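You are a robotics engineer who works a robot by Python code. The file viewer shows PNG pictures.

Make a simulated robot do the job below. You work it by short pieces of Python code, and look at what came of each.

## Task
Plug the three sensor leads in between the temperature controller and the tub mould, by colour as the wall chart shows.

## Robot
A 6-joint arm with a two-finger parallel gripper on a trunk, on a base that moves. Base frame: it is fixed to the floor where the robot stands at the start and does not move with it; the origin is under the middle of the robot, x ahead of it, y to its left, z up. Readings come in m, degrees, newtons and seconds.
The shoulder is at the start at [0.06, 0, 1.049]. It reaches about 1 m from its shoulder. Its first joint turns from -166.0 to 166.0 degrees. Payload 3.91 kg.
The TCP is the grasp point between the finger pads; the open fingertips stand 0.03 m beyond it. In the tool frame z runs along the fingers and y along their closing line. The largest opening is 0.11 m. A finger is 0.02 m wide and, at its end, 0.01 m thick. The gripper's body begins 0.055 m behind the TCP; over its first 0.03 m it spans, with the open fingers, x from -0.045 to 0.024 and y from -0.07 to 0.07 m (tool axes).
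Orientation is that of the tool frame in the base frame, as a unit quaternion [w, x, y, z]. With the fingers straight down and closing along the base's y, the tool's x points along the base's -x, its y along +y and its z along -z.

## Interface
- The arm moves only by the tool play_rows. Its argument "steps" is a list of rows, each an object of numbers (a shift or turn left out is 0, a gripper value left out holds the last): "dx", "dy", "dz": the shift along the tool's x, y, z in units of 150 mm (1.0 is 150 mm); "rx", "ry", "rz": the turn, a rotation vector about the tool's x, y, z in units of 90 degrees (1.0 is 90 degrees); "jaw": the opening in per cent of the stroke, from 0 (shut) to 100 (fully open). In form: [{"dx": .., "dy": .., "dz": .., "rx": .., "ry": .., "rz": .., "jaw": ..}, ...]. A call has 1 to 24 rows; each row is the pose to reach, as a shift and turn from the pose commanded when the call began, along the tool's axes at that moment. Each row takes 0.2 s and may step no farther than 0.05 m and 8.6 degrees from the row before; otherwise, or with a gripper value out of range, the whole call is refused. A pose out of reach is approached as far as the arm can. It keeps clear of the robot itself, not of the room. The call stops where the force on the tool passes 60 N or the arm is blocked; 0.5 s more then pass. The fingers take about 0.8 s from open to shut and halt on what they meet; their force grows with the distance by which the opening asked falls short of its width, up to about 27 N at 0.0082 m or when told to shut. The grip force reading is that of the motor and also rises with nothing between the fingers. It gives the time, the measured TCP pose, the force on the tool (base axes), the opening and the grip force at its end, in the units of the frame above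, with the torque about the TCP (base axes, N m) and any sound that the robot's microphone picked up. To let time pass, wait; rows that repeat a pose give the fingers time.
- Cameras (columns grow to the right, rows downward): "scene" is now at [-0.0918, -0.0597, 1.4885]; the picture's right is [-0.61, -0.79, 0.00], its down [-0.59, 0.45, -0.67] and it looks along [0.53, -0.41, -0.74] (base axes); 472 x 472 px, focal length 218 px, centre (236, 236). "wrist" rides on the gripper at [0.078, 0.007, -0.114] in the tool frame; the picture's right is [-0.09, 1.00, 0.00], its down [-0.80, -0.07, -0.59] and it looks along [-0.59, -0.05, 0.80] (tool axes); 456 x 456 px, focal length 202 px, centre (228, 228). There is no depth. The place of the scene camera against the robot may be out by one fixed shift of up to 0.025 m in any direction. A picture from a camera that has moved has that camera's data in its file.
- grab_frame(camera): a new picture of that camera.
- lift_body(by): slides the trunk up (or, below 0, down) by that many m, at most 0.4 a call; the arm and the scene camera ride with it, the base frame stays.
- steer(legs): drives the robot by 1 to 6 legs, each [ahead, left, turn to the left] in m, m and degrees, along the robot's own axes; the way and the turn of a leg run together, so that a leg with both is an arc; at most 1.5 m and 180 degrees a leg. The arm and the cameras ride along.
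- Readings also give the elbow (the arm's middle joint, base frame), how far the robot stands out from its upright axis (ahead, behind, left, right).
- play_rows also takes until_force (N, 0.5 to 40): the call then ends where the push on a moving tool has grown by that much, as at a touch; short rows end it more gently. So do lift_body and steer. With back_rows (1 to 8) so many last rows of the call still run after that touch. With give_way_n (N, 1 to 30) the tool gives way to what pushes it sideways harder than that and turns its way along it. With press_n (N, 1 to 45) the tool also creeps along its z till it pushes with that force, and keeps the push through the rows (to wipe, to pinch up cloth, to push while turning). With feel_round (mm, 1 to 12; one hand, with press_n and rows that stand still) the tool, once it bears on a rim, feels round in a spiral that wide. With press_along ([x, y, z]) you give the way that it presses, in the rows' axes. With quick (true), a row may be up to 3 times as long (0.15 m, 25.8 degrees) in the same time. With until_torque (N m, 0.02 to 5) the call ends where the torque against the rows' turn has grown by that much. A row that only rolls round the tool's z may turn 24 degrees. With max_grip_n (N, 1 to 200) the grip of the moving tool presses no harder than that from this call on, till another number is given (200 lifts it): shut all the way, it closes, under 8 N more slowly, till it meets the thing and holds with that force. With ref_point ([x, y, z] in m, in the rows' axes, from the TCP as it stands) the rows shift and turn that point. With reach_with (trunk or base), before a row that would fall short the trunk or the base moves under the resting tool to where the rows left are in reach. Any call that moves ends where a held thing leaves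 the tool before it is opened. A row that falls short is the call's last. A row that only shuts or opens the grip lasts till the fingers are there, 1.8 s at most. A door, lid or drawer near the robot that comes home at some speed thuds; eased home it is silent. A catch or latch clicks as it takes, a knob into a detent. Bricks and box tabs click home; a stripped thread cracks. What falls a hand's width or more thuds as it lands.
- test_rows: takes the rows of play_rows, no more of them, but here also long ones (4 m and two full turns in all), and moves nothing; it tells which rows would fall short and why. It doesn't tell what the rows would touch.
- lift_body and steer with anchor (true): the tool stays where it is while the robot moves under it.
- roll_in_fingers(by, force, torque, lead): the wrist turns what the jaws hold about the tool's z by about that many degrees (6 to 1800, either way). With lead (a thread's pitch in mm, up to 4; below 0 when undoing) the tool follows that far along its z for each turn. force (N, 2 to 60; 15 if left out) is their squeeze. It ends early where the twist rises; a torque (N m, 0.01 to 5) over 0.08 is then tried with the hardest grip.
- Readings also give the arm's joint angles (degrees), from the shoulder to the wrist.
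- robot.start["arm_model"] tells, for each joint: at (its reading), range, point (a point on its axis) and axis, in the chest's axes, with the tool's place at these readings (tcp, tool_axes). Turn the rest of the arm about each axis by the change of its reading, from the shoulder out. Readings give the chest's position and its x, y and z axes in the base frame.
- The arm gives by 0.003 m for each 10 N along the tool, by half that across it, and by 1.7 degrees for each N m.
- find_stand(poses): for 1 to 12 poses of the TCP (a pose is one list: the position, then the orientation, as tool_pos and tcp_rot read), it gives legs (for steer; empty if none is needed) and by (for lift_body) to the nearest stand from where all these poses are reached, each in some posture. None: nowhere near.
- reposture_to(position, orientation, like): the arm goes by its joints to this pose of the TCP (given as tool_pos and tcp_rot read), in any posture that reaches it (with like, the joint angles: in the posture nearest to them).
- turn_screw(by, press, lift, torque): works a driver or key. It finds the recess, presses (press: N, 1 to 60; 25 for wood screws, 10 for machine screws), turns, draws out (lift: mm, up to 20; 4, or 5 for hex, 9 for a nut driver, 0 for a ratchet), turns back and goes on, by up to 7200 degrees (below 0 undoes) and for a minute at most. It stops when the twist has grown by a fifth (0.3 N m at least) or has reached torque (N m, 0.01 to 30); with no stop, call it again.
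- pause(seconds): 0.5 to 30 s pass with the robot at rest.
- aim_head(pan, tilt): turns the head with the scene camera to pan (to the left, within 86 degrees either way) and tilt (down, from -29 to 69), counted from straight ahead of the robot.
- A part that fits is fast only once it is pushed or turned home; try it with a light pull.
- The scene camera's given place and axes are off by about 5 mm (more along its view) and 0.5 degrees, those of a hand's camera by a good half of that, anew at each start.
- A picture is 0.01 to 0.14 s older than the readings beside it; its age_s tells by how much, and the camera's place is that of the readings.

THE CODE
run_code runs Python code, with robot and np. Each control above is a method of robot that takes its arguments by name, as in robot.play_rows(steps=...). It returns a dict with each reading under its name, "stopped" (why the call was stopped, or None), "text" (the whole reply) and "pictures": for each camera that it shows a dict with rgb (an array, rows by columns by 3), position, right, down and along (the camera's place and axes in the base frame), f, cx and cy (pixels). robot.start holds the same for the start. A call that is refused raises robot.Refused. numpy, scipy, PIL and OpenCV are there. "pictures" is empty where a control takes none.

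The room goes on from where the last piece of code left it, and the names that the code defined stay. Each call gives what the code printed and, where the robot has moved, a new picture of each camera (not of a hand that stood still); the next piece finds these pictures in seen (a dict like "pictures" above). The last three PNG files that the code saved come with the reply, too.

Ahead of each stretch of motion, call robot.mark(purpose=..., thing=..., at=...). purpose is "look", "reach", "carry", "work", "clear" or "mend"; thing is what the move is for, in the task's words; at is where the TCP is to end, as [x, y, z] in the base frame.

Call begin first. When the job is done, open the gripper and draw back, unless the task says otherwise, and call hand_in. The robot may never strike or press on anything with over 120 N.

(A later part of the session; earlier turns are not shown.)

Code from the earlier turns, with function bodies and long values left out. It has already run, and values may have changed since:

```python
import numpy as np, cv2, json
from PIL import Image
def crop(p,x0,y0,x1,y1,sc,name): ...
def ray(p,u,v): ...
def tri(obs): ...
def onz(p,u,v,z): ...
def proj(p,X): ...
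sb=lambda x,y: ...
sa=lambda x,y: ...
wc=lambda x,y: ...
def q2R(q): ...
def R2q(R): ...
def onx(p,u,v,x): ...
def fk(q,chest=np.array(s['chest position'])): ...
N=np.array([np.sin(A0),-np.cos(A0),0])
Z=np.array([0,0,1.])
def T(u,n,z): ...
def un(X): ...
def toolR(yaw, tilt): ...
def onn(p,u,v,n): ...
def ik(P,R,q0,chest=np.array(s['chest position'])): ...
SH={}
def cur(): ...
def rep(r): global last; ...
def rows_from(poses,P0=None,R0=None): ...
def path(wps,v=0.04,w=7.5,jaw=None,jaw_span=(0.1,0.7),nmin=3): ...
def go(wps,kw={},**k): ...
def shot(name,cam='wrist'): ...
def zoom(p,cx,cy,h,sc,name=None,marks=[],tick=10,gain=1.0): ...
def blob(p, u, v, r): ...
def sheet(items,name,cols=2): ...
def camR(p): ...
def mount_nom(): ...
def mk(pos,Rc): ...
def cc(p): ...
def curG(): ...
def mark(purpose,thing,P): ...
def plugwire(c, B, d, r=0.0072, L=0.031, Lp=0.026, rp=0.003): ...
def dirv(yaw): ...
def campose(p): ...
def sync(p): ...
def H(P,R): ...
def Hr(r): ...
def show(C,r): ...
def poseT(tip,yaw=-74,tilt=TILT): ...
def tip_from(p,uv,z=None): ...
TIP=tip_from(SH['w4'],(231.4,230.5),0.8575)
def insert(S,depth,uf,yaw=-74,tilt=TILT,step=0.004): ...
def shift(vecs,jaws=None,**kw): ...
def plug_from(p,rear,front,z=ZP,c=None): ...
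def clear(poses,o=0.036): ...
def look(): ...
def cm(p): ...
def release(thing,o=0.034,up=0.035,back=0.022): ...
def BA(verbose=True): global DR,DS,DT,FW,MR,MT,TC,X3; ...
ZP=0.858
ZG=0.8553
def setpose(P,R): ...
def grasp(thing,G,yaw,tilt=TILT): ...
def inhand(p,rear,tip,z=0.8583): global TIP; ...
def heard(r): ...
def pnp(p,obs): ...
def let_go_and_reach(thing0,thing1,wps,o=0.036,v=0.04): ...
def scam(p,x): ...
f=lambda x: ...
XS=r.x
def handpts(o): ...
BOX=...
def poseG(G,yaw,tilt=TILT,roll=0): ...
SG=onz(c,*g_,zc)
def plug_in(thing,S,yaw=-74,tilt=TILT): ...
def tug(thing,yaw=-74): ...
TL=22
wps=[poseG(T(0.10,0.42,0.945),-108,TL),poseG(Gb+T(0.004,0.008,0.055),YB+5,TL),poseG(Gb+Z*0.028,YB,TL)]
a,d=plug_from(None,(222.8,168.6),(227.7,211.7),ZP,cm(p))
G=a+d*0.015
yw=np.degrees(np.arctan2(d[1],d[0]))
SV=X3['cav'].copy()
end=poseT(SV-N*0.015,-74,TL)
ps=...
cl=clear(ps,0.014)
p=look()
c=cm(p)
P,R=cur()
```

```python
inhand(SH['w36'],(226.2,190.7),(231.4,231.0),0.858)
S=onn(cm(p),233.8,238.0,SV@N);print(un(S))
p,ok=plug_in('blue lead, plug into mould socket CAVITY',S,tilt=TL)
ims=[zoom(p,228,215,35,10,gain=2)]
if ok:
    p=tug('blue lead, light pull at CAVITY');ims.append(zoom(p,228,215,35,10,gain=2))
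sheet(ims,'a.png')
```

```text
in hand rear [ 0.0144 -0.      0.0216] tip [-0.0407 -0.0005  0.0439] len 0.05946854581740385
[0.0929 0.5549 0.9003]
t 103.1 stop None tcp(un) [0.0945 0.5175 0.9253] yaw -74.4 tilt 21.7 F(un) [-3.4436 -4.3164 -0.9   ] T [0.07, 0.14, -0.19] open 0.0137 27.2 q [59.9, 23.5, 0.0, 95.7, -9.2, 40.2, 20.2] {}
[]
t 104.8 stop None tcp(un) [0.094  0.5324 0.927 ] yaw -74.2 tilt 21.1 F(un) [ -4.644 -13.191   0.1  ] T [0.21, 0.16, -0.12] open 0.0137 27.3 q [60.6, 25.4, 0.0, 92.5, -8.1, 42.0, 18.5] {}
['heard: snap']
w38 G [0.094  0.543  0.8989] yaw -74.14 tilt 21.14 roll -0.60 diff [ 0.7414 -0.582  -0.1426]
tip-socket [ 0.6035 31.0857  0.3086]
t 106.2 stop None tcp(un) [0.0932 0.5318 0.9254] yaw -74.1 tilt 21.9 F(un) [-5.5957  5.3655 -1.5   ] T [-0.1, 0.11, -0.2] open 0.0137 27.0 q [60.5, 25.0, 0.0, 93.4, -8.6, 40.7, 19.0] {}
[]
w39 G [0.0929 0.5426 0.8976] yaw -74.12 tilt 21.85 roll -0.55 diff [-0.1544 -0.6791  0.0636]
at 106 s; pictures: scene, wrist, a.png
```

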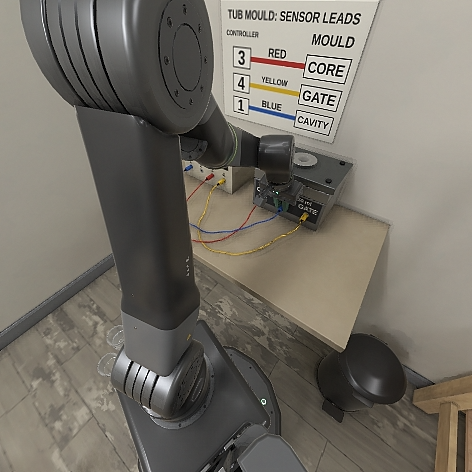

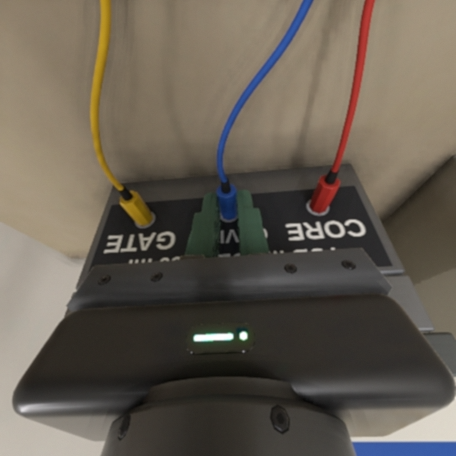

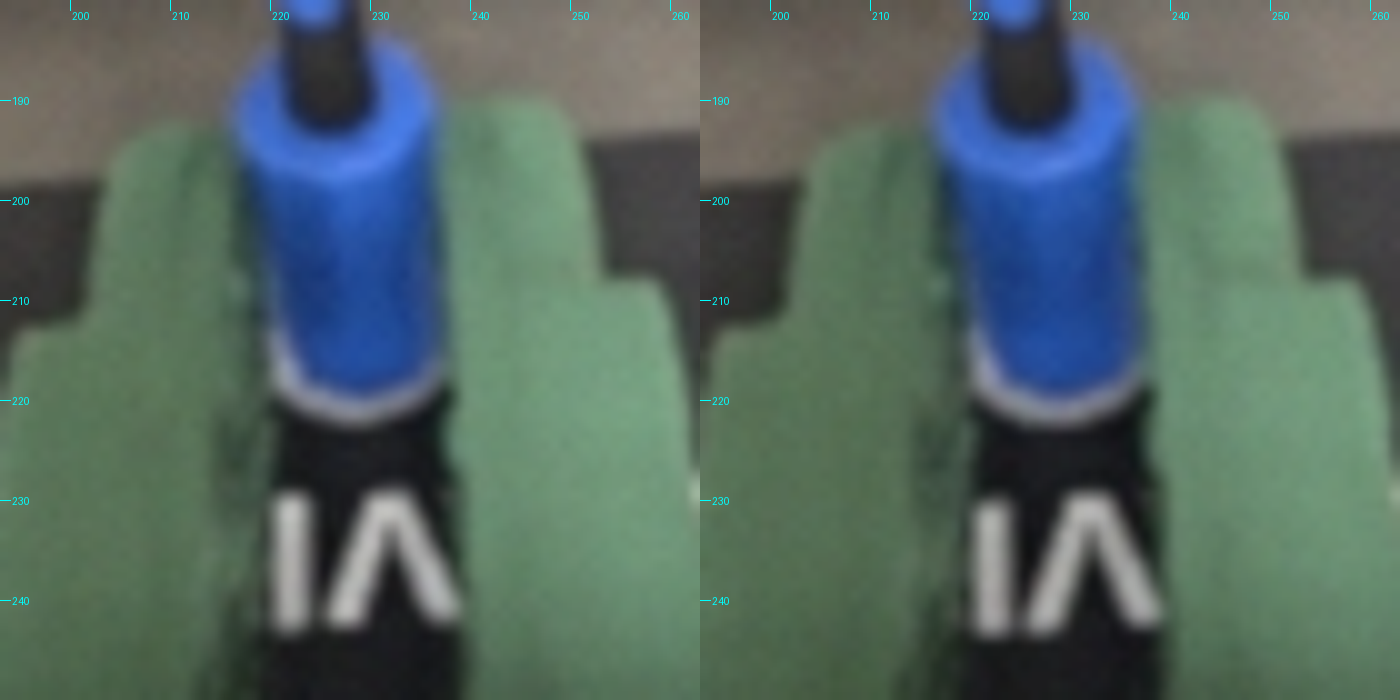

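```python
P,R=cur();fin=poseG(T(0.25,0.37,1.03),-74,TL)
mark('clear','blue lead',fin[0])
rep(robot.play_rows(steps=[dict(jaw=0.036/0.11*100)]));look()
ps=path([(P+Z*0.04-N*0.025,R),fin],jaw=0.11,jaw_span=(0.45,0.9));print(len(ps),clear(ps,0.036))
rep(robot.play_rows(steps=rows_from(ps)))
p=look()
Image.fromarray(p['rgb']).rotate(180).crop((0,170,456,400)).resize((1596,805),Image.LANCZOS).save('a.png')
shot('s10','scene');zoom(SH['s10'],255,190,105,6,'b.png')
```

```text
t 108.0 stop None tcp(un) [0.0932 0.532  0.9251] yaw -74.1 tilt 21.9 F(un) [-0.921   0.6722 -0.3   ] T [-0.01, 0.02, 0.02] open 0.0357 0.2 q [60.5, 25.1, 0.0, 93.3, -8.7, 40.7, 19.0] {}
w40 G [0.0927 0.5429 0.8972] yaw -74.15 tilt 21.83 roll -0.67 diff [-0.1578 -0.5451 -0.0438]
10 {('fing', 'mould'): (0.0081, 0), ('fing', 'mtop'): (0.0355, 0), ('fing', 'yplug'): (0.0277, 0), ('fing', 'rplug'): (0.036, 0), ('body', 'mould'): (0.0083, 0), ('body', 'mtop'): (0.0067, 0)}
t 110.5 stop None tcp(un) [0.2481 0.3567 1.0594] yaw -73.9 tilt 22.0 F(un) [ 0.5492  0.2615 -0.4   ] T [0.03, 0.0, 0.0] open 0.1101 0.0 q [27.1, 2.7, 0.0, 97.4, -17.2, 65.3, 52.1] {}
w41 G [0.2488 0.3682 1.0319] yaw -73.91 tilt 21.94 roll 0.37 diff [0.9345 0.498  0.7368]
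at 110 s; pictures: scene, wrist, a.png, b.png
```

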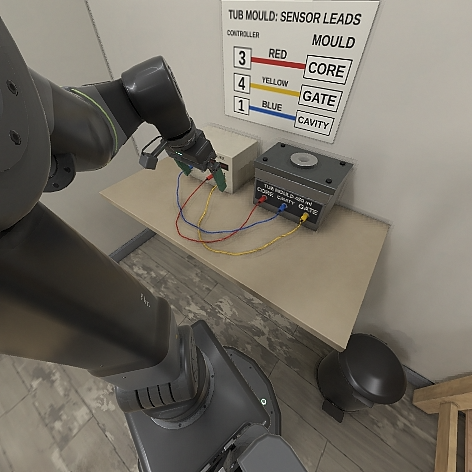

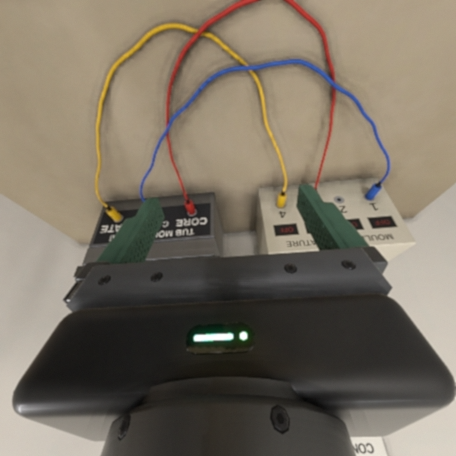

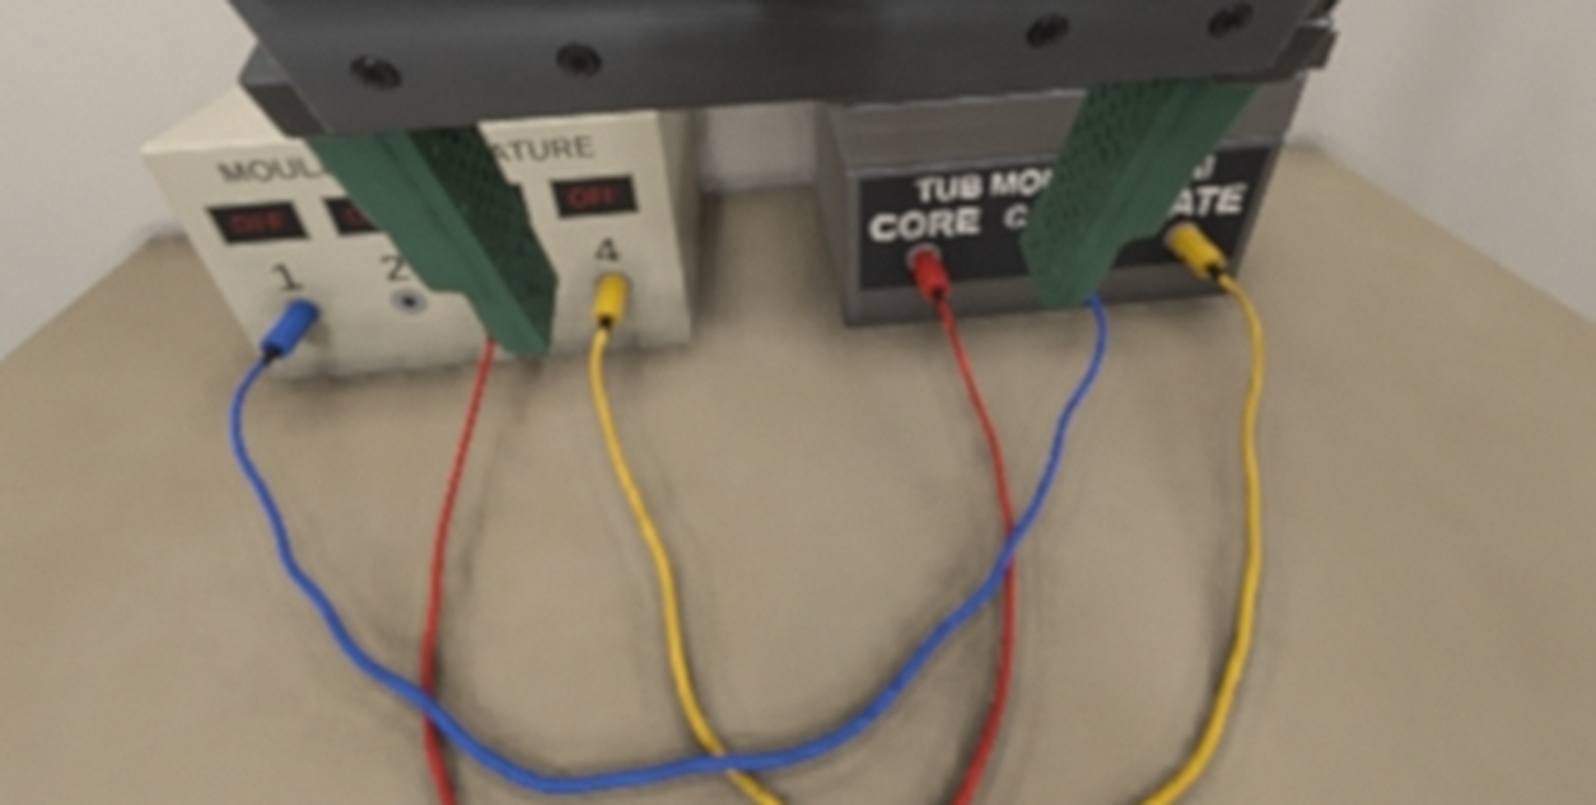

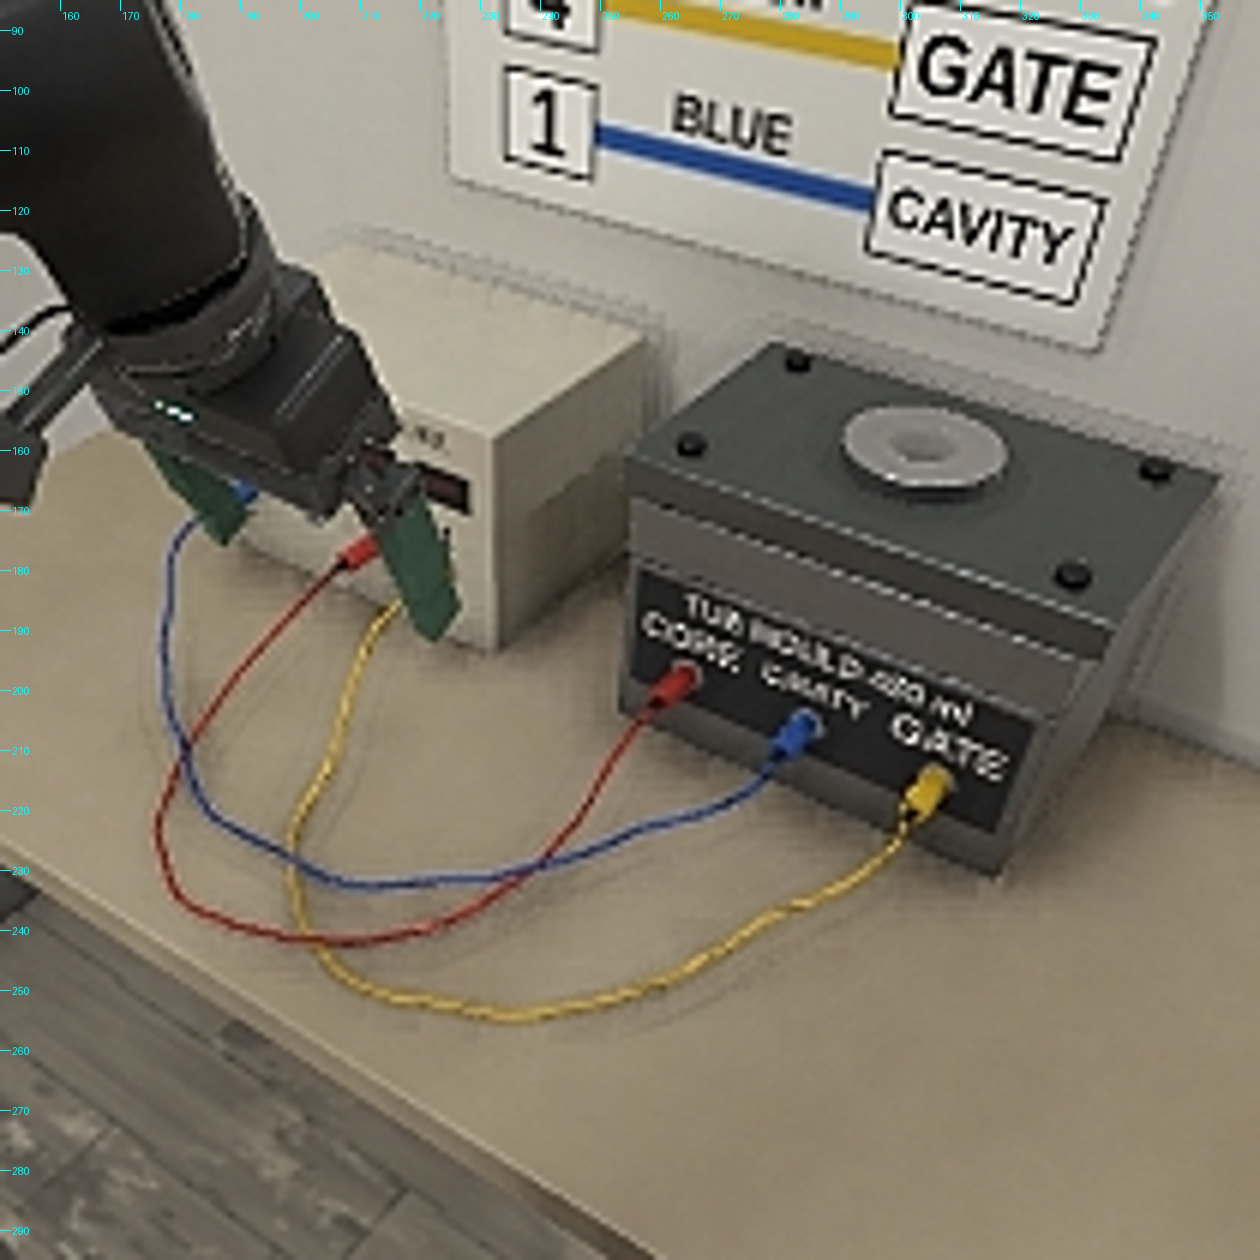

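```python
socks=dict(s1=X3['s1'],s3=X3['s3'],s4=X3['s4'],core=X3['core'],cav=X3['cav'],gate=SG)
c=cm(SH['w41']);cs=scam(SH['s10'],XS);ims=[]
for k,X in socks.items():
    cam,pic,h=(cs,SH['s10'],12) if k in('s3','cav') else (c,SH['w41'],20)
    m=[proj(cam,X),proj(cam,X-N*0.03),proj(cam,X-N*0.039)]
    ims.append(zoom(pic,*m[1],h,480//(2*h),marks=m,gain=1.3))
sheet(ims,'a.png',cols=3)
```

```text
at 110 s; pictures: a.png
```

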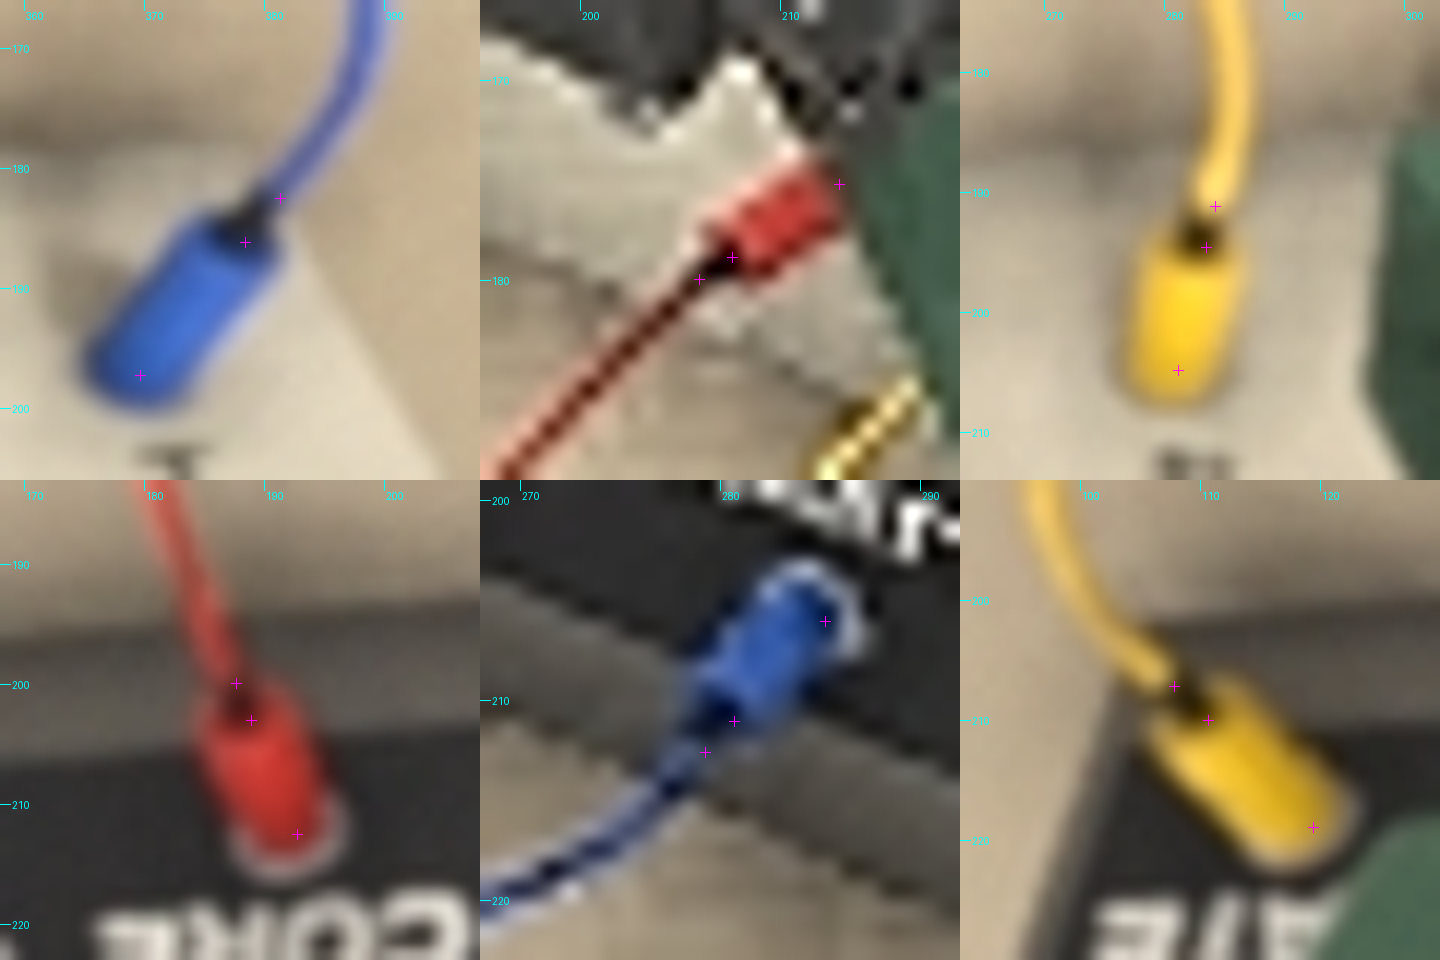

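Request:
hand_in()

```text
Handed in.
```

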